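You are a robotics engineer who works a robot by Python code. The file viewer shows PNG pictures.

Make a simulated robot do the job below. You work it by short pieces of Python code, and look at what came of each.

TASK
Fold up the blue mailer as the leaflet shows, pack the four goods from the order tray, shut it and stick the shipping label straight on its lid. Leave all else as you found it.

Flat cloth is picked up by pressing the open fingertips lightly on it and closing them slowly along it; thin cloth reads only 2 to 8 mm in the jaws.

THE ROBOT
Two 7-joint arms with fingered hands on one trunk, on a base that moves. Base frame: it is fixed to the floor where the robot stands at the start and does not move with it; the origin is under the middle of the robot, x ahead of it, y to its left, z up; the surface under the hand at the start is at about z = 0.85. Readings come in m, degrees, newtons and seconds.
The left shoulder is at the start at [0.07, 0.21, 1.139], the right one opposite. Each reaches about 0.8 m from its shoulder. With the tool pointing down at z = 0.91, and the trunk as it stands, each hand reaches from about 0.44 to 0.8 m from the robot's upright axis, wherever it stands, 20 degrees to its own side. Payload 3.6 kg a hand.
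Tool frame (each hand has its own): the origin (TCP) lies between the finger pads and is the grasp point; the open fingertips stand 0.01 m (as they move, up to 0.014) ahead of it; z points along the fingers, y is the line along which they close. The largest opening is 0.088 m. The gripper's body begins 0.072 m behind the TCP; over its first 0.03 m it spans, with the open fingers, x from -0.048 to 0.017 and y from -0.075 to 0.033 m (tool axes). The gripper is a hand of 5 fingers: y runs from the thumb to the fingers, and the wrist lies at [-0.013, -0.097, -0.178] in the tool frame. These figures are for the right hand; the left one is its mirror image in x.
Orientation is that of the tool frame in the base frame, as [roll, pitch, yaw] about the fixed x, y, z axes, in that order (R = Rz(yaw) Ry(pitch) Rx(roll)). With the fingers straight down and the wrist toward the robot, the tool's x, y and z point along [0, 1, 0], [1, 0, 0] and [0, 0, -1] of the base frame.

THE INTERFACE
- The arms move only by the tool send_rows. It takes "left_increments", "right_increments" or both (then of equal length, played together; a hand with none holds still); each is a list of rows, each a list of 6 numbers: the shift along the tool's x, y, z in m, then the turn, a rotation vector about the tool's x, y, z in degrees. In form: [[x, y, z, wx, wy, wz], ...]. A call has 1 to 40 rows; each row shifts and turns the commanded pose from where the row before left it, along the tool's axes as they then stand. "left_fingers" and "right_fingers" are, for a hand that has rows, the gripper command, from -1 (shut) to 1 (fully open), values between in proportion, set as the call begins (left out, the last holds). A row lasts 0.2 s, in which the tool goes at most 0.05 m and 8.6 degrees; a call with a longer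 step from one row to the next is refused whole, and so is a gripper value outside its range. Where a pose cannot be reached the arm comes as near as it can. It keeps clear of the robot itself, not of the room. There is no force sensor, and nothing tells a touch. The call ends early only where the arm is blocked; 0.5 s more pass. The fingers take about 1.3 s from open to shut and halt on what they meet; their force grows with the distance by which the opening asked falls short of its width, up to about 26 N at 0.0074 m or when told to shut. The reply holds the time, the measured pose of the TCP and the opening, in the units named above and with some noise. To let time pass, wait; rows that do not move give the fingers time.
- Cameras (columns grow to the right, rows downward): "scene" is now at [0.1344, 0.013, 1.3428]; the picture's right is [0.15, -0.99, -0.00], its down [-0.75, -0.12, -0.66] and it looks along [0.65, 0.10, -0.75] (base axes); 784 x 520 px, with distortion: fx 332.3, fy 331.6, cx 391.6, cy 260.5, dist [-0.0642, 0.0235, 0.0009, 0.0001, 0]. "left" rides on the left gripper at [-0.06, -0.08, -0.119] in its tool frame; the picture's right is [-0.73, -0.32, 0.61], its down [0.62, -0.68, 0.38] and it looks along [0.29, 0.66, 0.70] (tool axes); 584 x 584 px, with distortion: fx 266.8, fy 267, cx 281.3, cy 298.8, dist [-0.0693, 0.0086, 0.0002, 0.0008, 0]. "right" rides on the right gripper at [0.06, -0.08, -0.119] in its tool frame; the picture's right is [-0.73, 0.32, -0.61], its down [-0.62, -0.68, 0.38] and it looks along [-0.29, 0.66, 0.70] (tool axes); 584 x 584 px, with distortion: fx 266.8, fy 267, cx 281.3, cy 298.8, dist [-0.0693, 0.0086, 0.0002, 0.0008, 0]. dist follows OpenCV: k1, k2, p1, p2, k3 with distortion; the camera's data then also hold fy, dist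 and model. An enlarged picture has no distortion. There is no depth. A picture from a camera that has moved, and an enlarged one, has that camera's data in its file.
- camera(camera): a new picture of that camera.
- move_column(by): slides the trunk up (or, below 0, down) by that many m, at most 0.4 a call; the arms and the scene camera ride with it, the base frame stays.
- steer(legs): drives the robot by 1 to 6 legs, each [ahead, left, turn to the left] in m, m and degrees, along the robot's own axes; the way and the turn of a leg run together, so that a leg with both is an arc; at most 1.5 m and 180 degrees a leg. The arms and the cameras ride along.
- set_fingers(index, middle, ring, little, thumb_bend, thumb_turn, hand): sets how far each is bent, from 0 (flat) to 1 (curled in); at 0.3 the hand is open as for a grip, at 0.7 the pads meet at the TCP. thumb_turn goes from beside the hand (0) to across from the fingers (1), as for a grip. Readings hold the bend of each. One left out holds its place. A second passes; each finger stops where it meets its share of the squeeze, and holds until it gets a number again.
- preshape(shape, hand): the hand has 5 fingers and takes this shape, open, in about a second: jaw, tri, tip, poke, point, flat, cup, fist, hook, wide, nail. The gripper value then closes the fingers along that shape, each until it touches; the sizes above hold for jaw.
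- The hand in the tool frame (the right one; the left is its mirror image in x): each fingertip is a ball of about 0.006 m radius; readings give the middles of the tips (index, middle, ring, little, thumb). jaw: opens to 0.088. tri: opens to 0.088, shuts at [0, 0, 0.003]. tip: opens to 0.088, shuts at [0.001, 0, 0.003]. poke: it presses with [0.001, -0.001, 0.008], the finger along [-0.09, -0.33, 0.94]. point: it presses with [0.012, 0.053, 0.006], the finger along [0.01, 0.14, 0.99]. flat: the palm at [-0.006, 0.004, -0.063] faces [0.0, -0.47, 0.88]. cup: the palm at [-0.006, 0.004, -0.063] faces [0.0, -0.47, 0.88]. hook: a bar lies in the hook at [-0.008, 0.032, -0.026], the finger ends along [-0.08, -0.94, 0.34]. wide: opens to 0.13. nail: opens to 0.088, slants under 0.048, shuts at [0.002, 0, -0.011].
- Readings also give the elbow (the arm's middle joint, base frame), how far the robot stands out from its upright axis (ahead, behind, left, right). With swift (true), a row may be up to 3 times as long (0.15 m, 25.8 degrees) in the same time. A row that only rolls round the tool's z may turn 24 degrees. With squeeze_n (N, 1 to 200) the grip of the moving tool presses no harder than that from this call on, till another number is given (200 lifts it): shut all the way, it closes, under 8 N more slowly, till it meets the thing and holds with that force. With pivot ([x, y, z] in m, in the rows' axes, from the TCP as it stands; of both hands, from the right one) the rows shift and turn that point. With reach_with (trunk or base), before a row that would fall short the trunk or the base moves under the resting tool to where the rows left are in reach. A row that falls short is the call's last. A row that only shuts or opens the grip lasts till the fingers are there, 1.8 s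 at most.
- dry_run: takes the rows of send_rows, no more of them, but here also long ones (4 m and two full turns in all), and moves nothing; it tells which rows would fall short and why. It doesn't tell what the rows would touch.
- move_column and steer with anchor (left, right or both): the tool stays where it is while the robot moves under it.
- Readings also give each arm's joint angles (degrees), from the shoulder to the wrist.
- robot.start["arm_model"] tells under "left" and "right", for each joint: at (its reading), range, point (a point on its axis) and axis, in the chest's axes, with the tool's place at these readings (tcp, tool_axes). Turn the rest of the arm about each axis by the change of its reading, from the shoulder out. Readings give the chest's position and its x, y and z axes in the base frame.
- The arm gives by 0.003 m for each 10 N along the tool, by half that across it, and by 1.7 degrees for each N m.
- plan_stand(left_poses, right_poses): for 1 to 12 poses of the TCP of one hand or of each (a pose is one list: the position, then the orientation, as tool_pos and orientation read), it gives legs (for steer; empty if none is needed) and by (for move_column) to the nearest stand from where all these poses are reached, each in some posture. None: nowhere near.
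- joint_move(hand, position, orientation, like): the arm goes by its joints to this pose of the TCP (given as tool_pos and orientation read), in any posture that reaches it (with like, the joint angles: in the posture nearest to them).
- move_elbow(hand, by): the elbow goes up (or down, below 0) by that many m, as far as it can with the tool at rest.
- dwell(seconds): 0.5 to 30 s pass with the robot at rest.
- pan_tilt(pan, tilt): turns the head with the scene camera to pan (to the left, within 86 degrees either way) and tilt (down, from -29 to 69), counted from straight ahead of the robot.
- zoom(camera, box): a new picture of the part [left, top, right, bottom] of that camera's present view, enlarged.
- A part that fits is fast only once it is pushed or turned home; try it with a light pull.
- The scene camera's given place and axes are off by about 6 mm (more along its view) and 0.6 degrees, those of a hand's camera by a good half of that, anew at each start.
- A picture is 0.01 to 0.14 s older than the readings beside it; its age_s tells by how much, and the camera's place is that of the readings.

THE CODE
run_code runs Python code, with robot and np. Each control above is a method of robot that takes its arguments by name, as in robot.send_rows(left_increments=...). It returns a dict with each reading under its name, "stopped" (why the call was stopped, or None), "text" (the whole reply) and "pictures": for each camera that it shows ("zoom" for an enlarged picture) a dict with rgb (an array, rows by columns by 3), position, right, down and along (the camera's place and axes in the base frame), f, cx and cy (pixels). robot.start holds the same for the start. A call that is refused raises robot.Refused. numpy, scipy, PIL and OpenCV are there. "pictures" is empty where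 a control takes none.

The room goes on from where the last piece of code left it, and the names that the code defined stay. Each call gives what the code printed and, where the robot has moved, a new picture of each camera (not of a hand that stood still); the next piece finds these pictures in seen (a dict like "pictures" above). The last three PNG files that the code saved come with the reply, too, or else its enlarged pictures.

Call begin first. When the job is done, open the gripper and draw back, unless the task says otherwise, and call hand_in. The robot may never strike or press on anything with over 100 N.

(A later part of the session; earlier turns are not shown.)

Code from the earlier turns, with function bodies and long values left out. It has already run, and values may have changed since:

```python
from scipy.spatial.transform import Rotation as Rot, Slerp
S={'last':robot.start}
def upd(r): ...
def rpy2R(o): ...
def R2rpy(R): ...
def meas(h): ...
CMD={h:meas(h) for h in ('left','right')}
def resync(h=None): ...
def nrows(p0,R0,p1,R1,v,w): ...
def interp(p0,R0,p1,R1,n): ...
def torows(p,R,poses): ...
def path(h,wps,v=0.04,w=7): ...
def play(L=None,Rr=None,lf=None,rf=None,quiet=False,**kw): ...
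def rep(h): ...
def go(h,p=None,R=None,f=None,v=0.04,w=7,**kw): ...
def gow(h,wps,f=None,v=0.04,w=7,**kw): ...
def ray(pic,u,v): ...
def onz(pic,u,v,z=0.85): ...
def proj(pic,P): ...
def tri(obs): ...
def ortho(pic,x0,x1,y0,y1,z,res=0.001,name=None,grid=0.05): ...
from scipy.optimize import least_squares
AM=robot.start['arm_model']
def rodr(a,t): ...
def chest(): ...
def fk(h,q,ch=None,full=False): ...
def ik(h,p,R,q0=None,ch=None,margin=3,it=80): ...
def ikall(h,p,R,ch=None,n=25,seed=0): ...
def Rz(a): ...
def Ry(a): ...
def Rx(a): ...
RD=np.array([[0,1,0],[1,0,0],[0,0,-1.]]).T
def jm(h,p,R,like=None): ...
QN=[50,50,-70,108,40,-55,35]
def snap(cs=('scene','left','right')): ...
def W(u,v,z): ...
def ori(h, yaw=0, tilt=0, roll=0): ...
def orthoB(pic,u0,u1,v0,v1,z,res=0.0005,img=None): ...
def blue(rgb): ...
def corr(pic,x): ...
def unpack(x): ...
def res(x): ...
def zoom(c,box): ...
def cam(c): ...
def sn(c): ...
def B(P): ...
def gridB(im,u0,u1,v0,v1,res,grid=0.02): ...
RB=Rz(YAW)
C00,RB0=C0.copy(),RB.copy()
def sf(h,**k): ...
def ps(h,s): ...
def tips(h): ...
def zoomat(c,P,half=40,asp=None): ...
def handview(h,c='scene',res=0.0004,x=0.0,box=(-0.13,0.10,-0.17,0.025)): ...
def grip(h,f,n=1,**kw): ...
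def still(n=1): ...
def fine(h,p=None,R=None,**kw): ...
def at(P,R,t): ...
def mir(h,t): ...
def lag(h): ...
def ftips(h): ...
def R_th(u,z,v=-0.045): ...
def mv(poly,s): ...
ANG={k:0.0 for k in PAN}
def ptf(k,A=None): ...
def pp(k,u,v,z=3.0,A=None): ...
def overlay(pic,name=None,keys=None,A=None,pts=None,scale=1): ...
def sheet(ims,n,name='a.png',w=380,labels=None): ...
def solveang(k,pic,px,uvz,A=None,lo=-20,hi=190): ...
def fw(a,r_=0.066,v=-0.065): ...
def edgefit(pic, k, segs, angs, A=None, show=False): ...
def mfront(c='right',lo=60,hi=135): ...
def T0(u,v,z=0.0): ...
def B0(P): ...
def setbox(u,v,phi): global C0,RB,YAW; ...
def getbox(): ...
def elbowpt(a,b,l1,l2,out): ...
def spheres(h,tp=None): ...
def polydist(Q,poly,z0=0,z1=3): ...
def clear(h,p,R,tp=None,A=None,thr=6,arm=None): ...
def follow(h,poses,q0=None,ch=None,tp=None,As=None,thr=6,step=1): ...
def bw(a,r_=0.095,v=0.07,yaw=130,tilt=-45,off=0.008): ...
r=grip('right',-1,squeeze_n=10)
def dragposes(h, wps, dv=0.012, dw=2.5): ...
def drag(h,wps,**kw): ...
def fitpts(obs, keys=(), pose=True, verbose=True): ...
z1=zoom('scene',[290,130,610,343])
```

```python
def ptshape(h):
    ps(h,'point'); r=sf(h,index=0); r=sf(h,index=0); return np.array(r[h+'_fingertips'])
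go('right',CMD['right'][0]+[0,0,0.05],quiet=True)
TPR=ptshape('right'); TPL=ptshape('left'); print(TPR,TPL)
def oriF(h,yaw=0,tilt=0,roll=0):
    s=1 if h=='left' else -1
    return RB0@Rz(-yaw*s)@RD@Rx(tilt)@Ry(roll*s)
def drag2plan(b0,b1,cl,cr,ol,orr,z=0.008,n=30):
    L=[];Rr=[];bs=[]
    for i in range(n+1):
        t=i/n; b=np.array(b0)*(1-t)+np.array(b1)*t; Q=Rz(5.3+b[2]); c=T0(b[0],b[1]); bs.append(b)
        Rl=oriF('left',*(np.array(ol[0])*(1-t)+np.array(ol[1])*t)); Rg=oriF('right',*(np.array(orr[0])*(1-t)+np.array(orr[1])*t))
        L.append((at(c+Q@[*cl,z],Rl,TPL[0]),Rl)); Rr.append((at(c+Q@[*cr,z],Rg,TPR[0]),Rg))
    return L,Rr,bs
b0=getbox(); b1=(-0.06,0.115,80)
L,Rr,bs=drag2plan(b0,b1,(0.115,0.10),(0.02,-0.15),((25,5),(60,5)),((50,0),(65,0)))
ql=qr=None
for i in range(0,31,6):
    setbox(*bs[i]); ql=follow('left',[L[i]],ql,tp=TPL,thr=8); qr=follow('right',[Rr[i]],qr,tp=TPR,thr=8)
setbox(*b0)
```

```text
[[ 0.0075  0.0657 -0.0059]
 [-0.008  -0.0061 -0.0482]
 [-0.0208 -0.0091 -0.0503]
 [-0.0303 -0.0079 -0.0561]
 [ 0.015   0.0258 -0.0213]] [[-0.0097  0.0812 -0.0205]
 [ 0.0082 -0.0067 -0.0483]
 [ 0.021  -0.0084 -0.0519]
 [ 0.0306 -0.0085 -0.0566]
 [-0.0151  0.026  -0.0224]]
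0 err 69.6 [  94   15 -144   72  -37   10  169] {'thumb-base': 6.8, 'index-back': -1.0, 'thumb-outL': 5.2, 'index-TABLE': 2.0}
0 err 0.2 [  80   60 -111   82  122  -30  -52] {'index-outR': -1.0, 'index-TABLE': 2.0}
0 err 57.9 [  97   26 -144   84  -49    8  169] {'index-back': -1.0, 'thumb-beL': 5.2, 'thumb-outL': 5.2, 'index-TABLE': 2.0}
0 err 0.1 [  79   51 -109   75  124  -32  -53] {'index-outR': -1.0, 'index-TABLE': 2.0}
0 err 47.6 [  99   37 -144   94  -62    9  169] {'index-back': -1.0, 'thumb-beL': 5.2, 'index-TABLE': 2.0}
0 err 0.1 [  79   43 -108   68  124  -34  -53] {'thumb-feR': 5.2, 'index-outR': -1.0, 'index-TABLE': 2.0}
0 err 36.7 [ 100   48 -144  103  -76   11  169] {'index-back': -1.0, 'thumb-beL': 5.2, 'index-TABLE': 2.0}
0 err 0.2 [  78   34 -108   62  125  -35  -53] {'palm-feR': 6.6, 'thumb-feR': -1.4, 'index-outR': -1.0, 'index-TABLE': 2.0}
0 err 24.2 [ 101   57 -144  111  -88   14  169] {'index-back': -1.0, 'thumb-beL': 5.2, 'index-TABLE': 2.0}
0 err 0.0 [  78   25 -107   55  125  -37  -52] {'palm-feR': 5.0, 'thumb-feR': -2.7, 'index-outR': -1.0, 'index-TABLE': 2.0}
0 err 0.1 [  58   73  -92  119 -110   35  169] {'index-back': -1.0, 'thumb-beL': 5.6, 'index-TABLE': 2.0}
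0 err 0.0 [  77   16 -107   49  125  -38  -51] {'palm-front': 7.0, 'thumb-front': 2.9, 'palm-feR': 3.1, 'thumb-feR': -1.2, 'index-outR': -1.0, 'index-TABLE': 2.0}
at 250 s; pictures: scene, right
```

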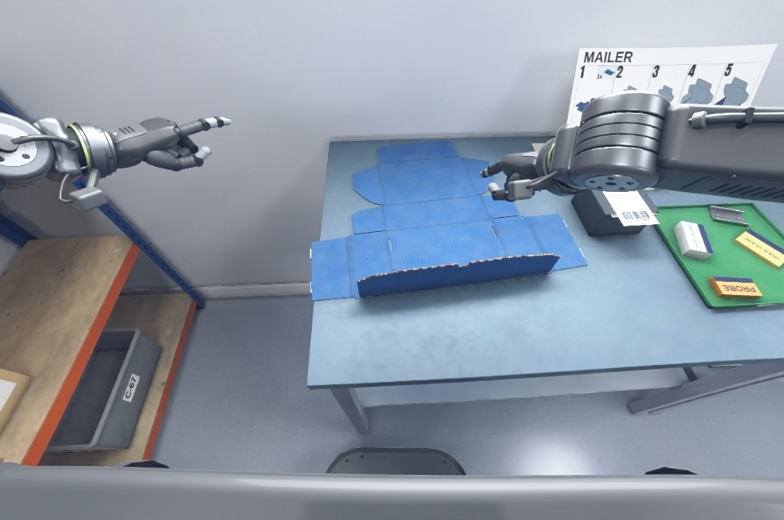

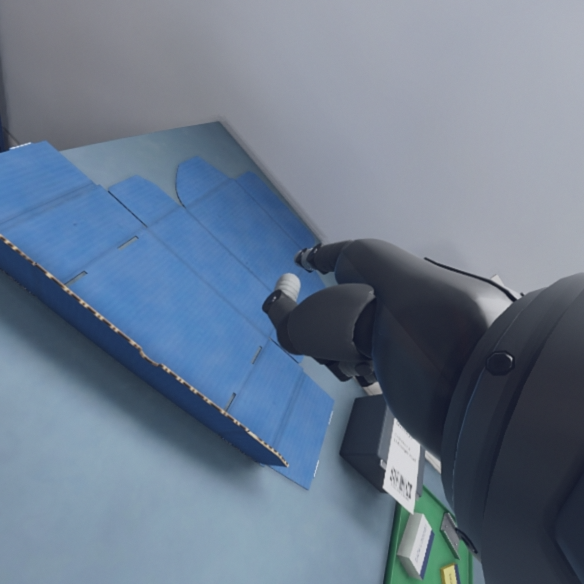

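```python
print(S['last']['right_bend'],S['last']['left_joint angles'],S['last']['right_joint angles'])
grip('right',None,squeeze_n=200); r=sf('right',index=0); print(r['right_bend'],r['right_fingertips'])
def ik(h,p,R,q0=None,ch=None,margin=2,it=80):
    m=AM[h]; q=np.array(S['last'][h+'_joint angles'] if q0 is None else q0,float)
    lo,hi=m['rng'][:,0]+margin,m['rng'][:,1]-margin; q=np.clip(q,lo,hi); mid=(lo+hi)/2; hw=(hi-lo)/2
    for k in range(it):
        pp_,RR,pts,axs=fk(h,q,ch,True)
        e=np.r_[p-pp_,0.25*Rot.from_matrix(R@RR.T).as_rotvec()]
        if np.linalg.norm(e)<2e-4 and k>25: break
        J=np.r_[np.cross(axs,pp_-pts).T,0.25*axs.T]; free=np.ones(7,bool)
        g=-((q-mid)/hw)**7*0.15*(k<it-20 and (k<25 or np.linalg.norm(e)>5e-4))
        for _ in range(3):
            Jf=J*free; Ji=Jf.T@np.linalg.inv(Jf@Jf.T+2e-4*np.eye(6)); dq=Ji@e+(np.diag(free*1.)-Ji@Jf)@(g*free)
            bad=((q<=lo+1e-6)&(dq<0))|((q>=hi-1e-6)&(dq>0))
            if not bad.any(): break
            free&=~bad
        dq=np.degrees(dq); s=np.abs(dq).max()
        if s>10: dq*=10/s
        q=np.clip(q+dq,lo,hi)
    return q,float(np.linalg.norm(e))
def dry(L=None,Rr=None):
    a={}
    if L: a['left_increments']=torows(*CMD['left'],L)
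    if Rr: a['right_increments']=torows(*CMD['right'],Rr)
    t=robot.dry_run(**a)['text']; print(t); return t
dry(L=[(L[0][0]+[0,0,0.1],L[0][1])]+L[::2])
dry(Rr=[(Rr[0][0]+[0,0,0.1],Rr[0][1])]+Rr[::2]);
```

```text
[0.11, 1.0, 0.99, 0.99, 1.0, 0.87] [124.0, 83.5, -129.8, 109.7, -57.6, 25.1, 144.5] [107.5, 57.4, -106.6, 130.7, 61.9, -65.5, 68.2]
[0.0, 1.0, 0.99, 0.99, 1.0, 0.87] [[0.0087, 0.08, -0.0196], [-0.008, -0.0061, -0.0482], [-0.0208, -0.0091, -0.0503], [-0.0303, -0.0079, -0.0561], [0.015, 0.0258, -0.0213]]
left hand would fall short: row 1, 2, 3, 4 (row 1: joint 6, 7 at its end (1 is at the shoulder); short by 0.185 m and 22.0 degrees; another posture of the arm reaches the last pose; with reach_with the robot looks for a place from which the rows are in reach)
left fingertips at the last pose, as now bent (base frame): [[0.38, 0.432, 0.857], [0.346, 0.511, 0.892], [0.355, 0.52, 0.896], [0.364, 0.525, 0.9], [0.345, 0.473, 0.863]]
every row is in reach
right fingertips at the last pose, as now bent (base frame): [[0.623, 0.331, 0.872], [0.61, 0.244, 0.9], [0.621, 0.237, 0.903], [0.631, 0.234, 0.908], [0.599, 0.282, 0.874]]
at 251 s; pictures: scene, right
```

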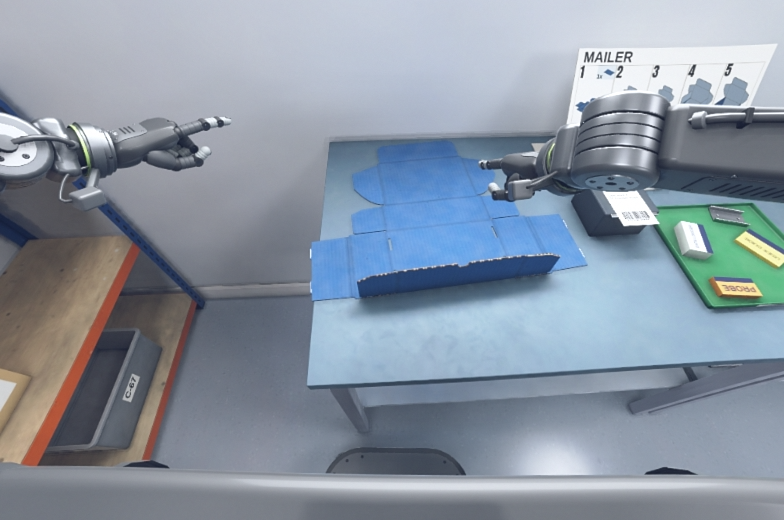

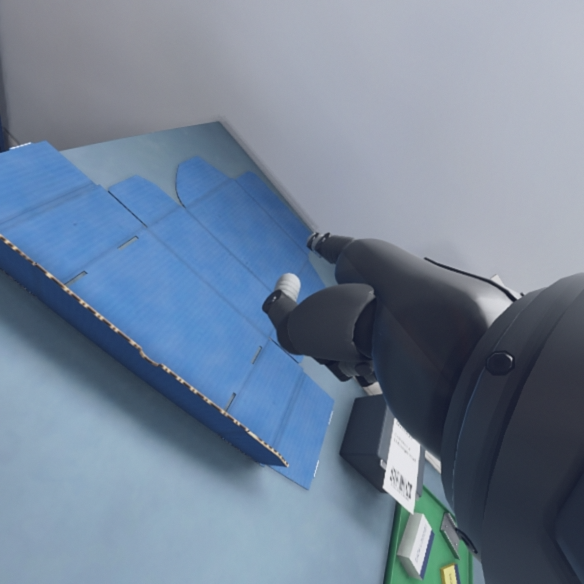

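```python
ps('left','point'); ps('right','point'); still()
TPL=np.array(S['last']['left_fingertips']); TPR=np.array(S['last']['right_fingertips']); print(TPL[[0,4]],TPR[[0,4]])
L,Rr,bs=drag2plan(b0,b1,(0.115,0.10),(0.05,-0.15),((25,0),(55,0)),((50,0),(70,0)))
ql=QN; qr=None
for i in range(0,31,10):
    setbox(*bs[i]); ql=follow('left',[L[i]],ql,tp=TPL,thr=8); qr=follow('right',[Rr[i]],qr,tp=TPR,thr=8)
setbox(*b0)
p=L[0][0]+[0,0,0.14]; q,e=ik('left',p,L[0][1],QN); print(q,e)
jm('left',p,L[0][1],q)
dry(L=L[::2]);
```

```text
[[-0.0119  0.0529  0.0002]
 [-0.0151  0.026  -0.0224]] [[ 0.0114  0.0487  0.0018]
 [ 0.0151  0.0256 -0.0227]]
0 err 0.0 [ 56  26 -74  84  38 -56  38] {'index-back': -1.0, 'index-TABLE': 2.0}
0 err 0.0 [ 71  53 -94  71 115 -39 -50] {'index-outR': -1.0, 'index-TABLE': 2.0}
0 err 0.0 [ 53  45 -76 101  47 -49  28] {'index-back': -1.0, 'index-TABLE': 2.0}
0 err 0.0 [ 68  37 -84  57 108 -47 -52] {'index-outR': -1.0, 'index-TABLE': 2.0}
0 err 0.0 [ 50  61 -77 113  55 -41  14] {'index-back': -1.0, 'index-TABLE': 2.0}
0 err 0.0 [ 68  19 -79  42 104 -52 -55] {'index-outR': -1.0, 'index-TABLE': 2.0}
0 err 0.0 [ 47  71 -79 122  62 -35  -1] {'index-back': -1.0, 'index-TABLE': 2.0}
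0 err 0.1 [ 69   0 -75  23 101 -55 -62] {'index-outR': -1.0, 'index-TABLE': 2.0}
[ 78.7213  30.7544 -82.7142  94.4267  55.7002 -63.9972  44.0882] 2.5488257703515356e-07
left pos [0.5553 0.3403 0.9991] err mm [-0.5  0.8  0.9] rot err [-0.3 -0.1 -0.2] open 0.0001 t 257.2
[76.8, 31.2, -79.7, 95.7, 54.6, -65.7, 43.2]
every row is in reach
left fingertips at the last pose, as now bent (base frame): [[0.379, 0.431, 0.858], [0.356, 0.489, 0.906], [0.365, 0.499, 0.91], [0.373, 0.506, 0.914], [0.36, 0.45, 0.88]]
at 257 s; pictures: scene, right, left
```

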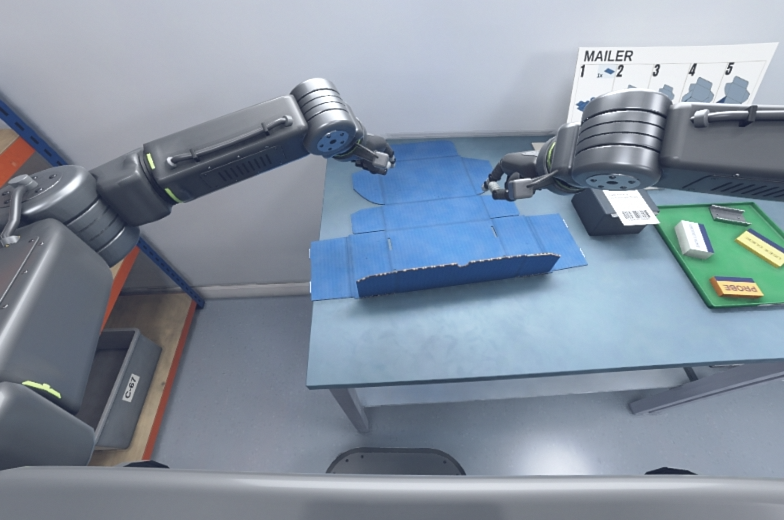

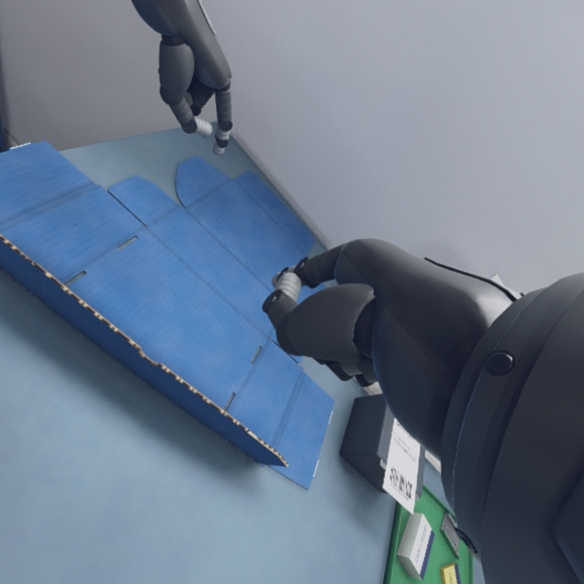

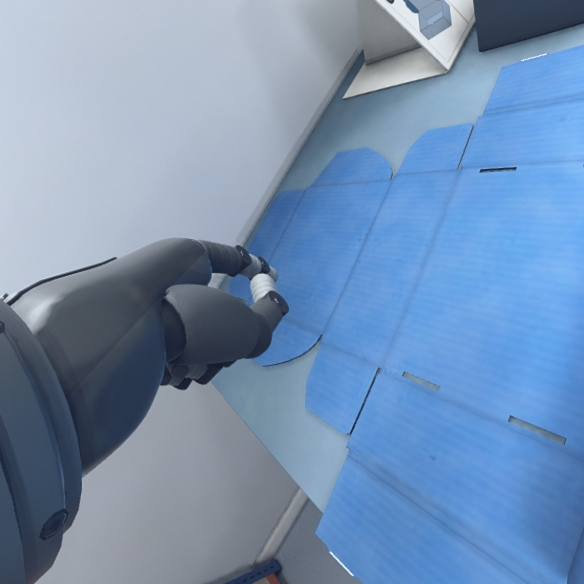

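```python
b1=(-0.075,0.115,80)
L,Rr,bs=drag2plan(b0,b1,(0.088,0.10),(0.04,-0.14),((25,0),(55,0)),((50,0),(68,0)),z=0.007,n=36)
up=lambda P,d:(P[0]+np.array([0,0,d]),P[1])
go('left',*up(L[0],0.02),quiet=True); fine('left')
gow('right',[up(Rr[0],0.10),up(Rr[0],0.02)],quiet=True); fine('right')
play(L=path('left',[L[0]],0.004),Rr=path('right',[Rr[0]],0.004))
play(L=L[1:19],Rr=Rr[1:19]); setbox(*bs[18]); print(ftips('left')[0],ftips('right')[0])
overlay(cam('scene'),'a.png',scale=1.5);
```

```text
left pos [0.5301 0.3349 0.8776] err mm [0.6 1.5 0.4] rot err [0.3 0.1 0.3] open 0.0001 t 260.9
right pos [0.5651 0.0123 0.8783] err mm [ 0.1 -0.9 -0.5] rot err [-0.1 -0.2  0.1] open 0.0 t 266.3
left pos [0.5298 0.3342 0.8586] err mm [0.3 0.8 1.4] rot err [0.2 0.  0.3] open 0.0001 t 267.9
right pos [0.5641 0.0143 0.8609] err mm [-0.9  1.1  2.1] rot err [-0.1 -0.2  0.1] open 0.0 t 267.9
left pos [0.4291 0.4201 0.8588] err mm [0.6 1.1 1.6] rot err [ 0.4 -0.   0.5] open 0.0807 t 272.2
right pos [0.6049 0.1367 0.8601] err mm [ 0.  -0.5  1.3] rot err [ 0.1  0.2 -0.4] open 0.0 t 272.2
[ 89.7 101.3   8.8] [  43.1 -139.4   10.2]
at 272 s; pictures: scene, right, left, a.png
```

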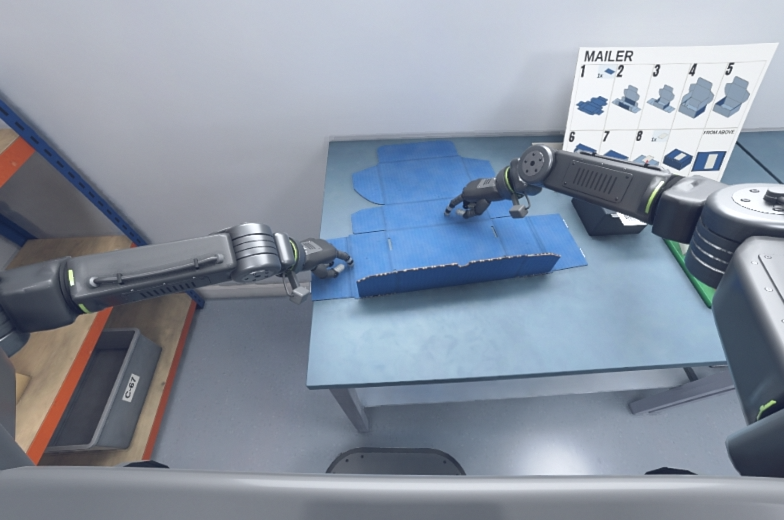

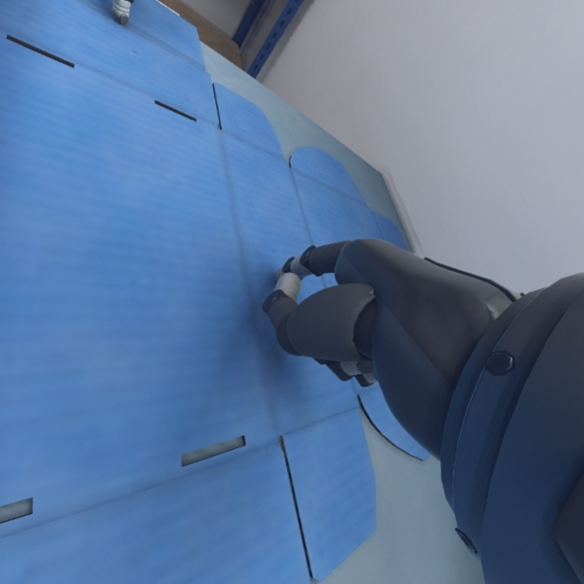

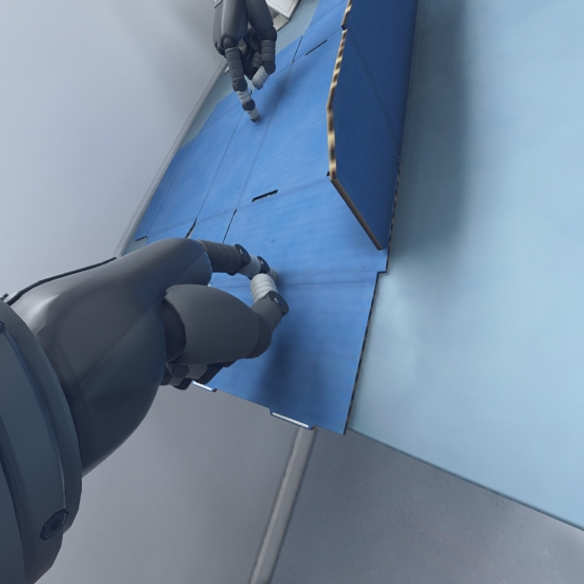

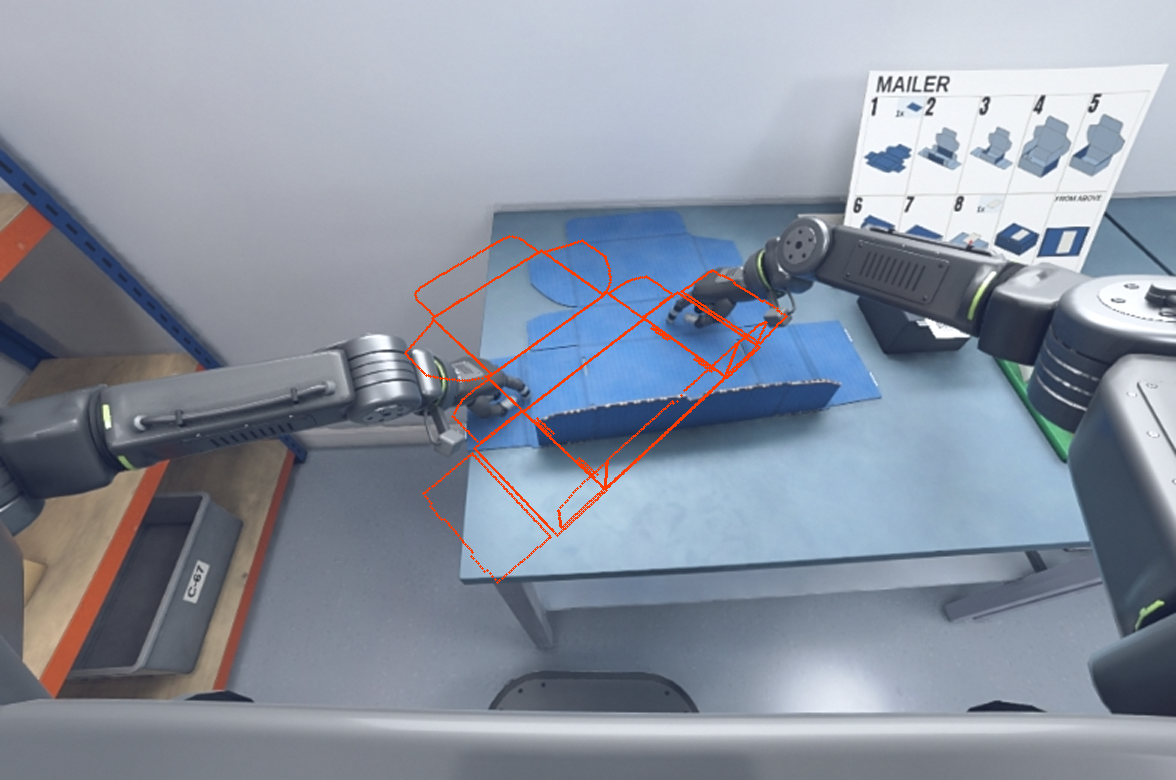

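```python
setbox(*b0)
play(L=path('left',[up(CMD['left'],0.11)],0.02),Rr=path('right',[up(CMD['right'],0.13)],0.02),quiet=True)
ps('right','jaw'); grip('right',0.3)
def drag3plan(b0,b1,n=36,yl=(105,138),rl=-12):
    L=[];Rr=[];bs=[]
    for i in range(n+1):
        t=i/n; b=np.array(b0)*(1-t)+np.array(b1)*t; bs.append(b); setbox(*b)
        Rl=ori('left',yl[0]+(yl[1]-yl[0])*t,-5,rl); L.append((at(W(-0.0685,0.10,0.025),Rl,TPL[0]),Rl))
        Rg=ori('right',0,0); Rr.append((W(-0.0765,-0.085,0.035),Rg))
    setbox(*b0); return L,Rr,bs
for rl in (-12,12):
    L,Rr,bs=drag3plan(b0,b1,rl=rl); ql=qr=None; print('roll',rl)
    for i in range(0,37,12):
        setbox(*bs[i]); ql=follow('left',[L[i]],ql,tp=TPL,thr=8)
        if rl<0: qr=follow('right',[Rr[i]],qr,thr=8)
setbox(*b0)
```

```text
roll -12
0 err 0.0 [ 65  30 -85  79 113 -61 -59] {'index-front': 0.7, 'thumb-feL': 3.4}
0 err 0.0 [  77   60 -107  122   30  -55   76] {}
0 err 0.0 [ 61  42 -87 102  98 -46 -34] {'index-front': 0.7}
0 err 0.0 [  76   57 -102  111   49  -39   39] {}
0 err 0.0 [ 57  47 -89 116  74 -38  -3] {'index-front': 0.7}
0 err 0.0 [ 76  47 -99  96  83 -35  -9] {}
0 err 0.0 [ 49  47 -83 124  48 -42  26] {'index-front': 0.7}
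0 err 0.0 [ 71  32 -88  76 103 -50 -48] {}
roll 12
0 err 0.0 [ 67  41 -93 101  91 -37 -50] {'index-front': -1.8, 'thumb-front': 7.0, 'index-feL': -2.2, 'thumb-feL': -7.3}
0 err 0.0 [ 59  47 -90 119  55 -37  -9] {'index-front': 0.7, 'index-feL': 1.5, 'thumb-feL': 0.1}
0 err 0.0 [ 47  46 -84 129  29 -51  16] {'index-front': 0.7, 'index-feL': 4.6}
0 err 0.0 [ 42  41 -83 133  14 -65  33] {'index-front': 0.7, 'index-feL': 7.3}
at 277 s; pictures: scene, right, left
```

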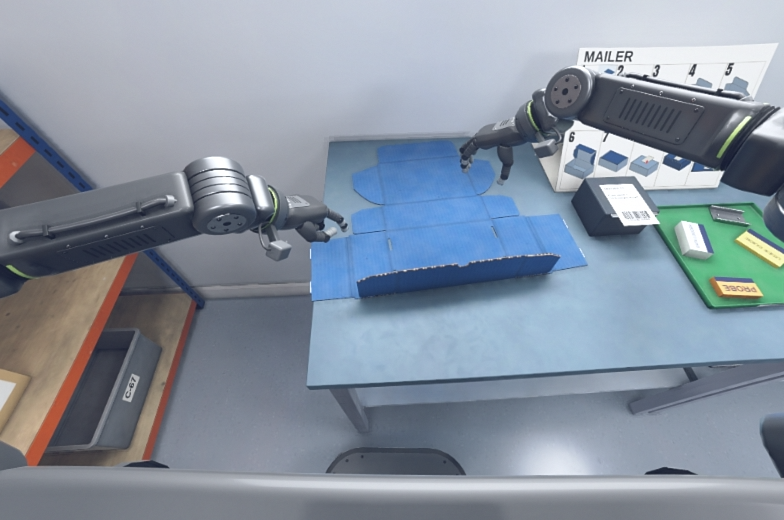

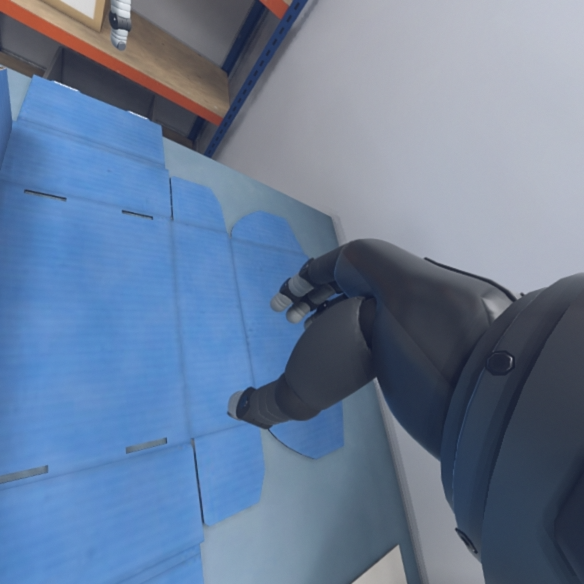

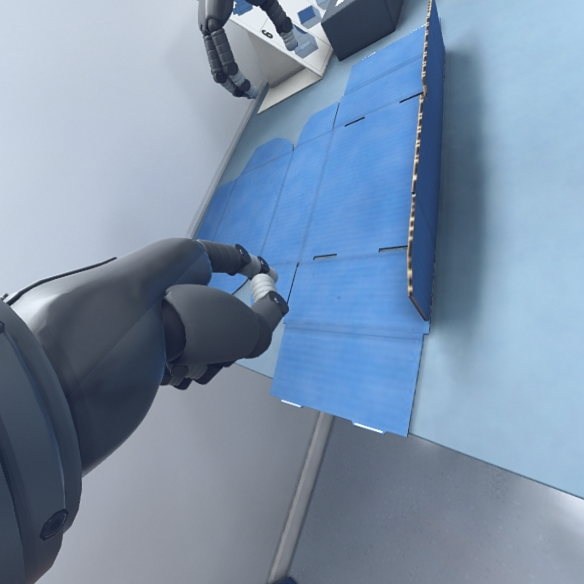

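```python
L,Rr,bs=drag3plan(b0,b1,rl=-12)
gow('right',[up(Rr[0],0.09)],quiet=True); go('right',*Rr[0],v=0.015,quiet=True); fine('right')
grip('right',-0.5); r=grip('right',-1,squeeze_n=12); print(r['right_fingertips'])
l0=(L[0][0]+RB@[0.008,0,0],L[0][1])
gow('left',[up(l0,0.09),(*l0,0.015)],quiet=True); fine('left')
play(L=L[0:13],Rr=Rr[0:13]); setbox(*bs[12])
overlay(cam('scene'),'a.png',scale=1.5);
```

```text
right pos [0.4588 0.0869 0.8847] err mm [ 1.4  0.2 -0.3] rot err [ 0.  -0.  -0.4] open 0.0577 t 282.8
[[0.0046, 0.0027, 0.0033], [-0.009, 0.004, 0.0025], [-0.023, 0.003, 0.0012], [-0.0352, 0.0022, -0.0104], [0.0003, -0.0077, 0.0031]]
left pos [0.4462 0.3234 0.8686] err mm [2.1 0.8 0.5] rot err [ 0.1  0.1 -0.2] open 0.0807 t 291.2
left pos [0.3823 0.3193 0.8693] err mm [2.9 0.3 1.2] rot err [-0.2  0.  -0. ] open 0.0807 t 294.5
right pos [0.4827 0.1129 0.8857] err mm [-1.  -0.2  0.7] rot err [-0.1  0.1 -0. ] open 0.0002 t 294.5
at 294 s; pictures: scene, right, left, a.png
```

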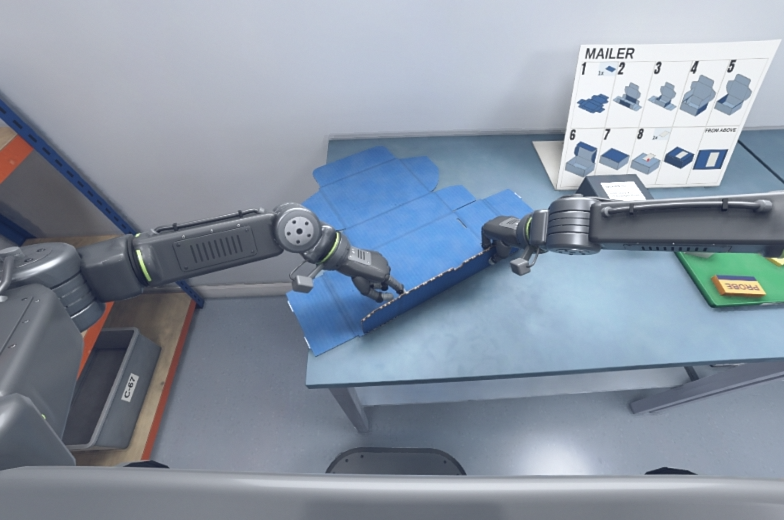

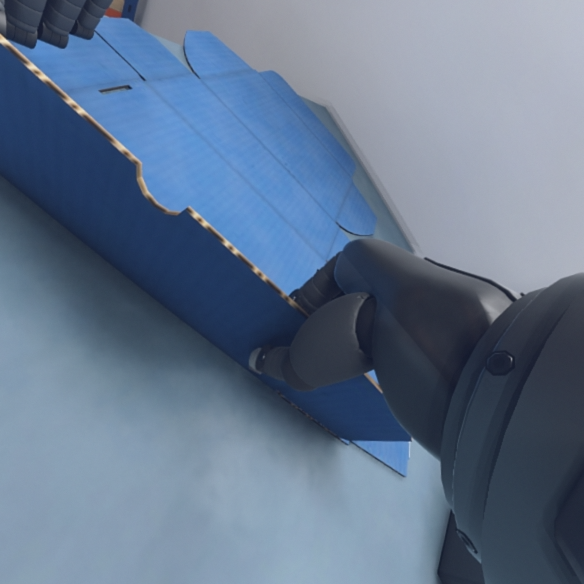

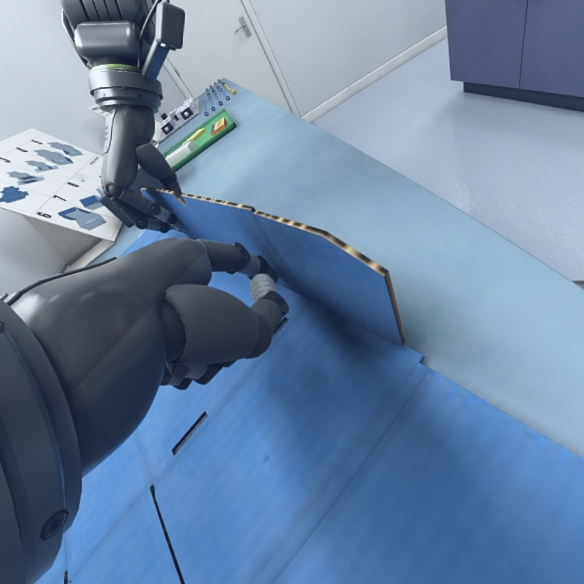

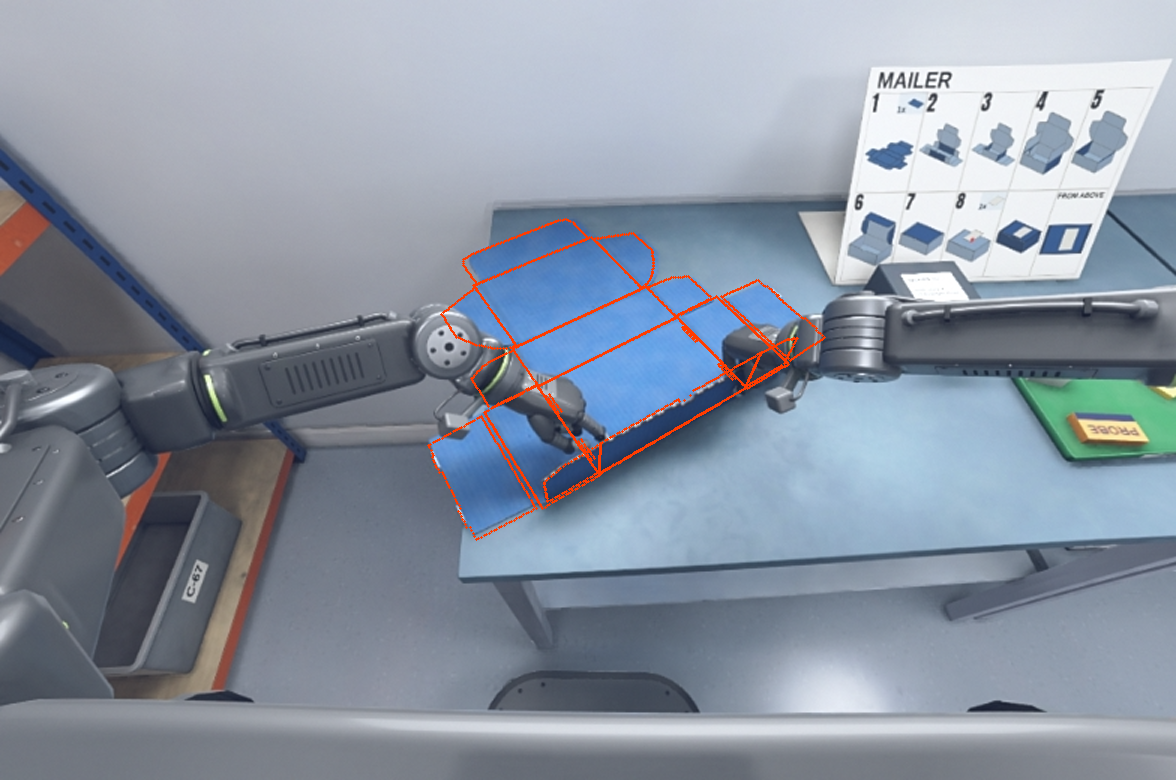

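```python
play(L=L[13:31],Rr=Rr[13:31]); setbox(*bs[30])
overlay(cam('scene'),'a.png',scale=1.5);
```

```text
left pos [0.3324 0.3007 0.8682] err mm [ 0.5 -0.8  0.1] rot err [0.  0.2 0.2] open 0.0001 t 299.2
right pos [0.5236 0.1899 0.8841] err mm [-0.   0.3 -0.9] rot err [-0.2  0.2 -0.4] open 0.0002 t 299.2
at 299 s; pictures: scene, right, left, a.png
```

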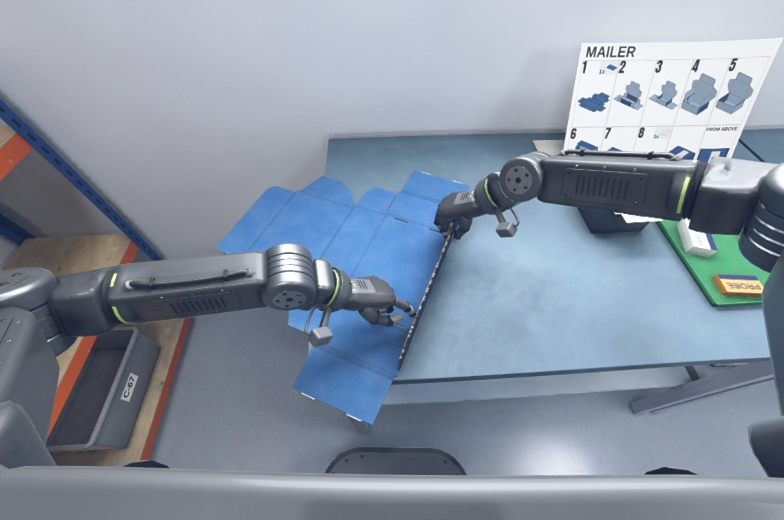

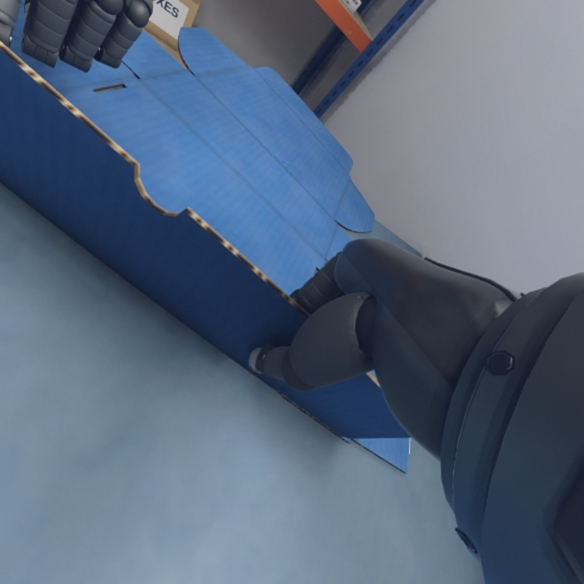

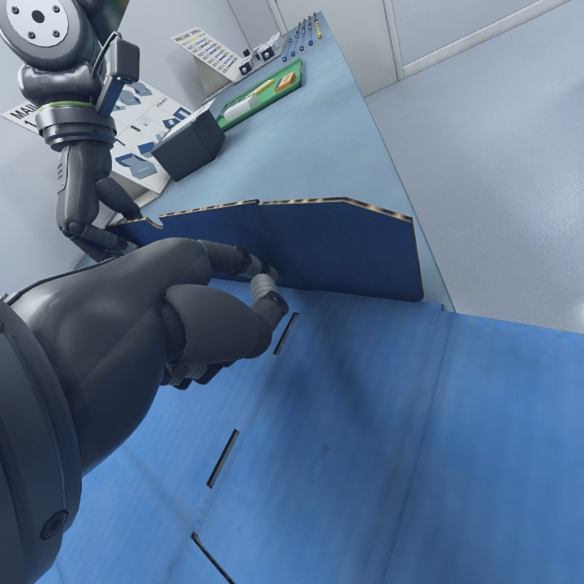

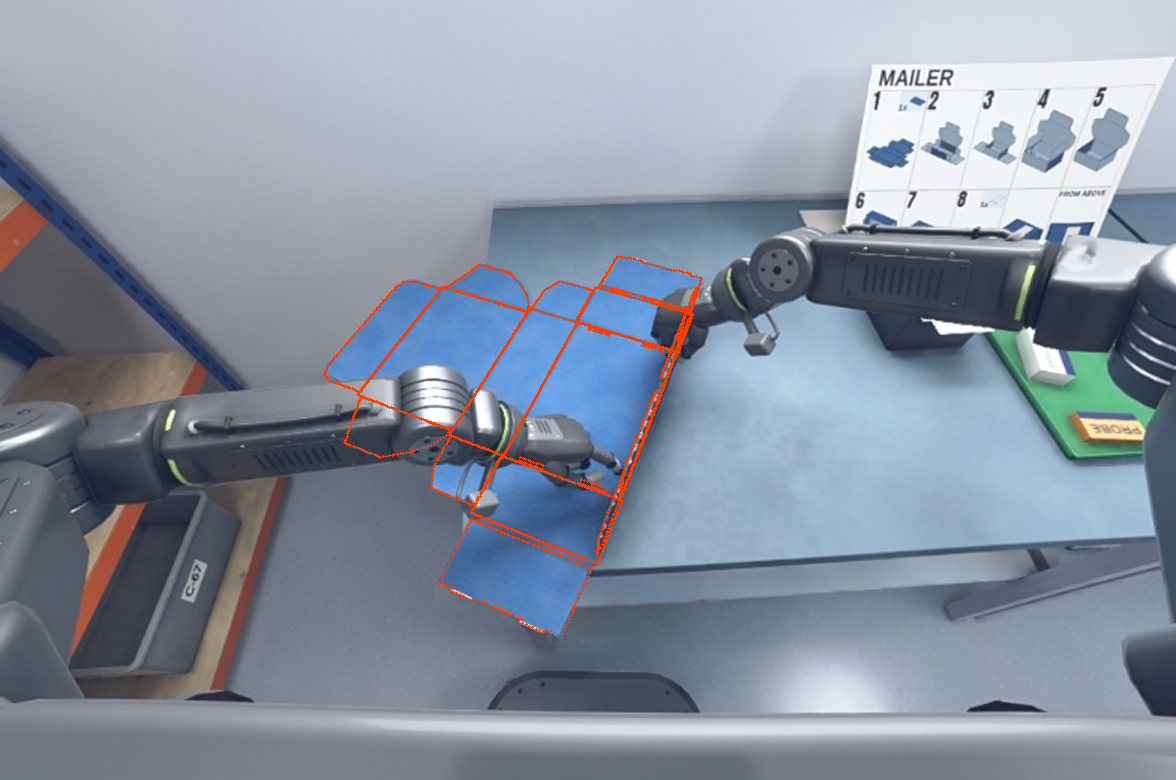

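```python
play(L=L[31:],Rr=Rr[31:]); setbox(*bs[-1])
go('left',CMD['left'][0]+RB@[0.012,0,0.0],v=0.005,quiet=True); go('left',CMD['left'][0]+[0,0,0.14],v=0.02,quiet=True)
go('left',T0(-0.05,0.42,0.25),oriF('left',50,-20),quiet=True)
z1=zoom('scene',[190,150,550,440]); overlay(z1,'a.png');
```

```text
left pos [0.329  0.2964 0.8694] err mm [2.2 0.3 1.3] rot err [-0.1  0.3 -0.3] open 0.0001 t 300.8
right pos [0.5329 0.2242 0.8854] err mm [-0.1  0.   0.4] rot err [-0.2  0.1 -0.3] open 0.0002 t 300.8
at 307 s; pictures: scene, right, left, a.png
```

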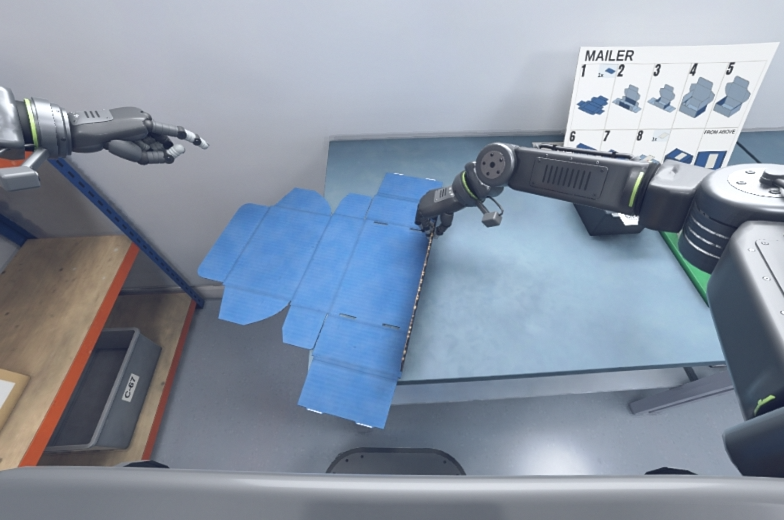

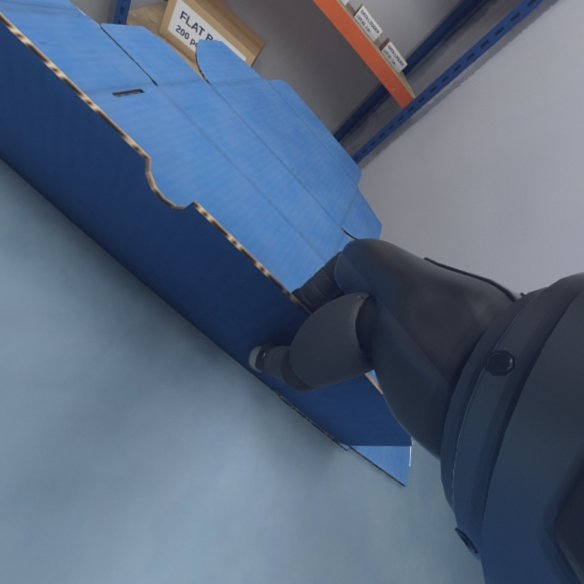

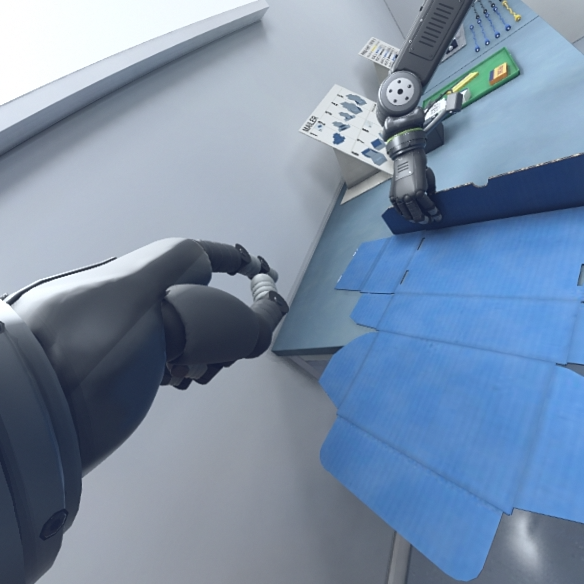

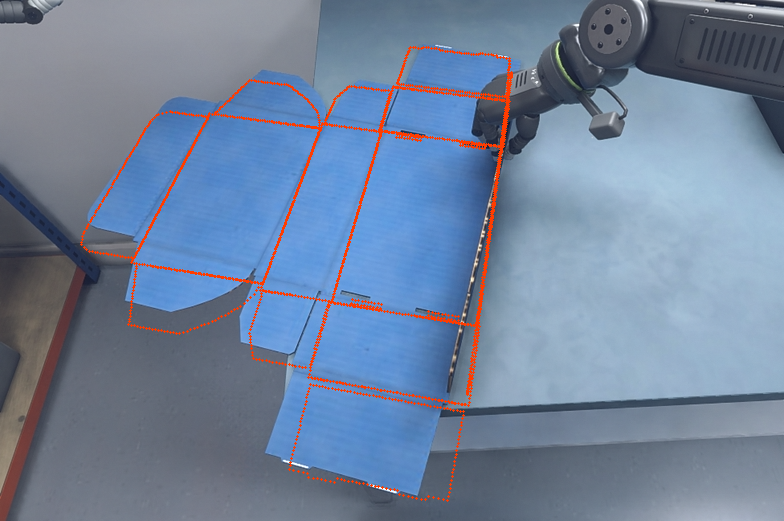

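```python
grip('right',0.0,squeeze_n=200); go('right',CMD['right'][0]+[0,0,0.09],v=0.02,quiet=True)
go('right',T0(-0.06,-0.02,0.2),oriF('right',60,0),quiet=True)
z1=zoom('scene',[190,150,550,440])
```

```text
at 312 s; pictures: scene, right, 330_zoom.png
```

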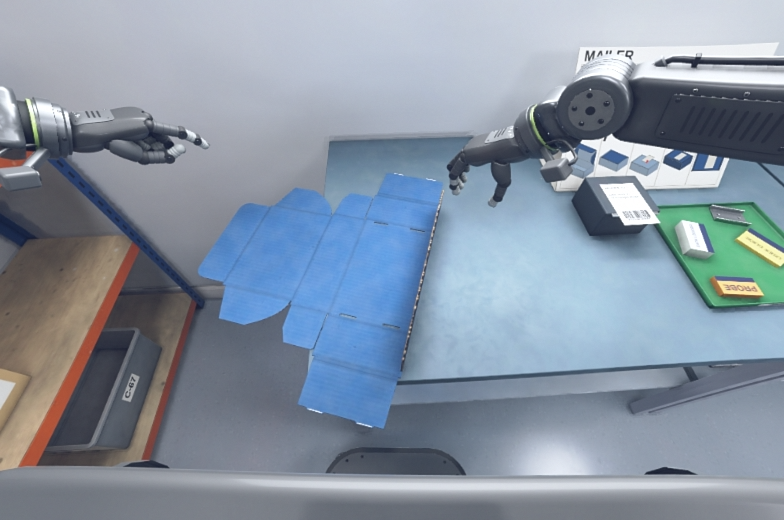

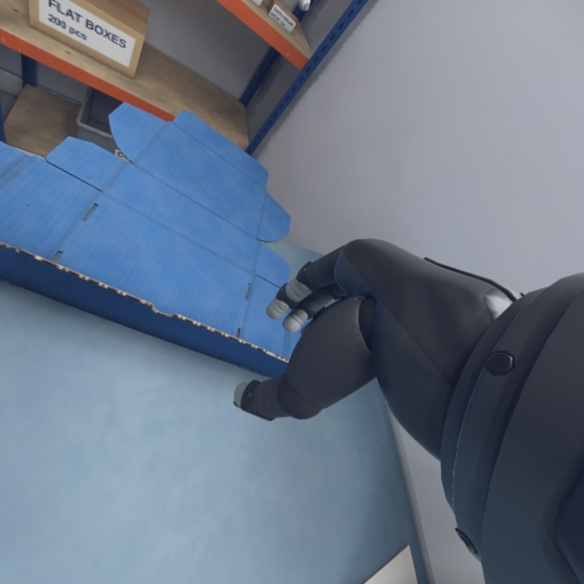

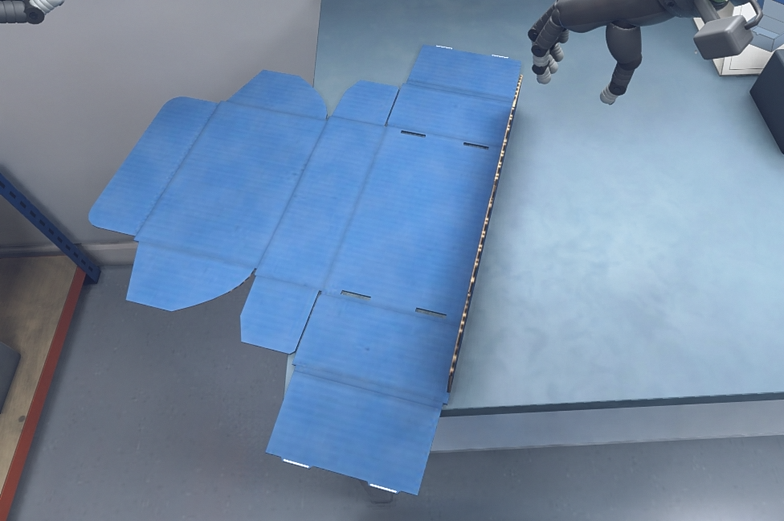

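```python
fitpts([(z1,(356,295),'base',(40.5,114.4,3)),(z1,(431,312),'base',(-40.5,114.4,3)),(z1,(413,133),'base',(40.5,-114.4,3)),(z1,(476,145),'base',(-40.5,-114.4,3)),(z1,(423,45),'inR',(71,-279.5,3)),(z1,(135,240),'lid',(303,110.5,3)),(z1,(219,102),'lid',(303,-110.5,3))],keys=['lid'])
ps('right','flat'); still(); sf('right',index=0.3,middle=0.3,ring=0.3,little=0.3); r=still(); TP_HOLD=np.array(r['right_fingertips']); print(TP_HOLD)
sf('left',index=0); r=still(); TP_PT=np.array(r['left_fingertips']); print(TP_PT)
def bw(a,r_=0.068,v=0.075,yaw=135,tilt=-50,off=0.008):
    t=np.radians(a); R=ori('left',yaw,tilt)
    return (at(W(0.0765+r_*np.cos(t)+off*np.sin(t),v,0.0015+r_*np.sin(t)-off*np.cos(t)),R,TP_PT[0]),R)
def bwp(a): return bw(a,tilt=np.interp(a,[0,30,90],[-53,-45,-35]),v=np.interp(a,[0,30,60],[0.085,0.075,0.04]))
angs=[-15,0,5,10,20,40,60,80,100,122]
As=[dict(ANG,back=max(a,0)) for a in angs]
follow('left',[bwp(a) for a in angs],tp=TP_PT,As=As,thr=8)
Rh=ori('right',-10,-5); ph=at(W(0.015,0.02,0.009),Rh,TP_HOLD[1])
follow('right',[(ph,Rh)]*3,tp=TP_HOLD,As=[As[0],dict(As[-1],lid=0),dict(As[-1],lid=8)],thr=12);
```

```text
box (np.float64(-0.0697), np.float64(0.118), np.float64(75.82)) {'lid': -1.0} res [ 0.2 -0.1  0.2  0.3 -0.2  0.3 -0.4  0.2 -0.9 -1.  -0.9  1.   2.2 -1.1]
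[[ 0.0055  0.0487  0.0018]
 [-0.0092  0.0499  0.0036]
 [-0.0232  0.0506  0.0002]
 [-0.0405  0.0473 -0.0145]
 [ 0.0348  0.047  -0.0396]]
[[-0.0101  0.08   -0.0198]
 [ 0.0082 -0.0067 -0.0483]
 [ 0.0203 -0.0081 -0.0511]
 [ 0.0306 -0.0085 -0.0566]
 [-0.0151  0.026  -0.0224]]
0 err 0.0 [  -1   29  -11   62  137  -67 -123] {}
1 err 0.0 [  -3   26   -2   67  128  -69 -116] {'index-back': -0.3, 'index-lid': -1.6, 'index-lfL': -1.3}
2 err 0.0 [  -4   26    0   71  125  -68 -113] {'index-back': 0.2, 'index-lid': -0.2, 'index-lfL': 0.6}
3 err 0.0 [  -5   26    0   74  124  -67 -110] {'index-back': 0.5, 'index-lid': 0.7, 'index-lfL': 2.7}
4 err 0.0 [  -7   28    1   80  121  -64 -105] {'index-back': 0.5, 'index-lid': 1.8, 'index-lfL': 6.9}
5 err 0.0 [ -7  31   0  88 115 -58 -94] {'index-back': 0.5, 'index-lid': 3.9}
6 err 0.0 [ -4  32  -4  93 108 -53 -85] {'index-back': 0.5, 'index-lid': 5.3}
7 err 0.0 [ -5  35  -7 101 102 -49 -75] {'index-back': 0.5, 'index-lid': 5.5}
8 err 0.0 [ -5  36 -10 105  96 -45 -69] {'index-back': 0.5, 'index-lid': 5.5}
9 err 0.0 [ -5  34 -13 106  93 -43 -67] {'index-back': 0.5, 'index-lid': 5.5}
0 err 0.0 [  74   35 -106  107   54  -30   21] {'index-base': 1.7, 'ring-base': 3.4, 'middle-base': 0.0, 'palm-front': 5.2, 'thumb-front': 3.2, 'index-TABLE': 4.7, 'ring-TABLE': 6.4, 'middle-TABLE': 3.0}
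1 err 0.0 [ 68  36 -99 107  55 -34  15] {'index-base': 1.7, 'ring-base': 3.4, 'middle-base': 0.0, 'palm-front': 5.2, 'thumb-front': 3.2, 'index-TABLE': 4.7, 'ring-TABLE': 6.4, 'middle-TABLE': 3.0}
2 err 0.0 [ 64  37 -94 107  56 -36  12] {'index-base': 1.7, 'ring-base': 3.4, 'middle-base': 0.0, 'palm-front': 5.2, 'thumb-front': 3.2, 'index-TABLE': 4.7, 'ring-TABLE': 6.4, 'middle-TABLE': 3.0}
at 317 s; pictures: scene, right, left
```

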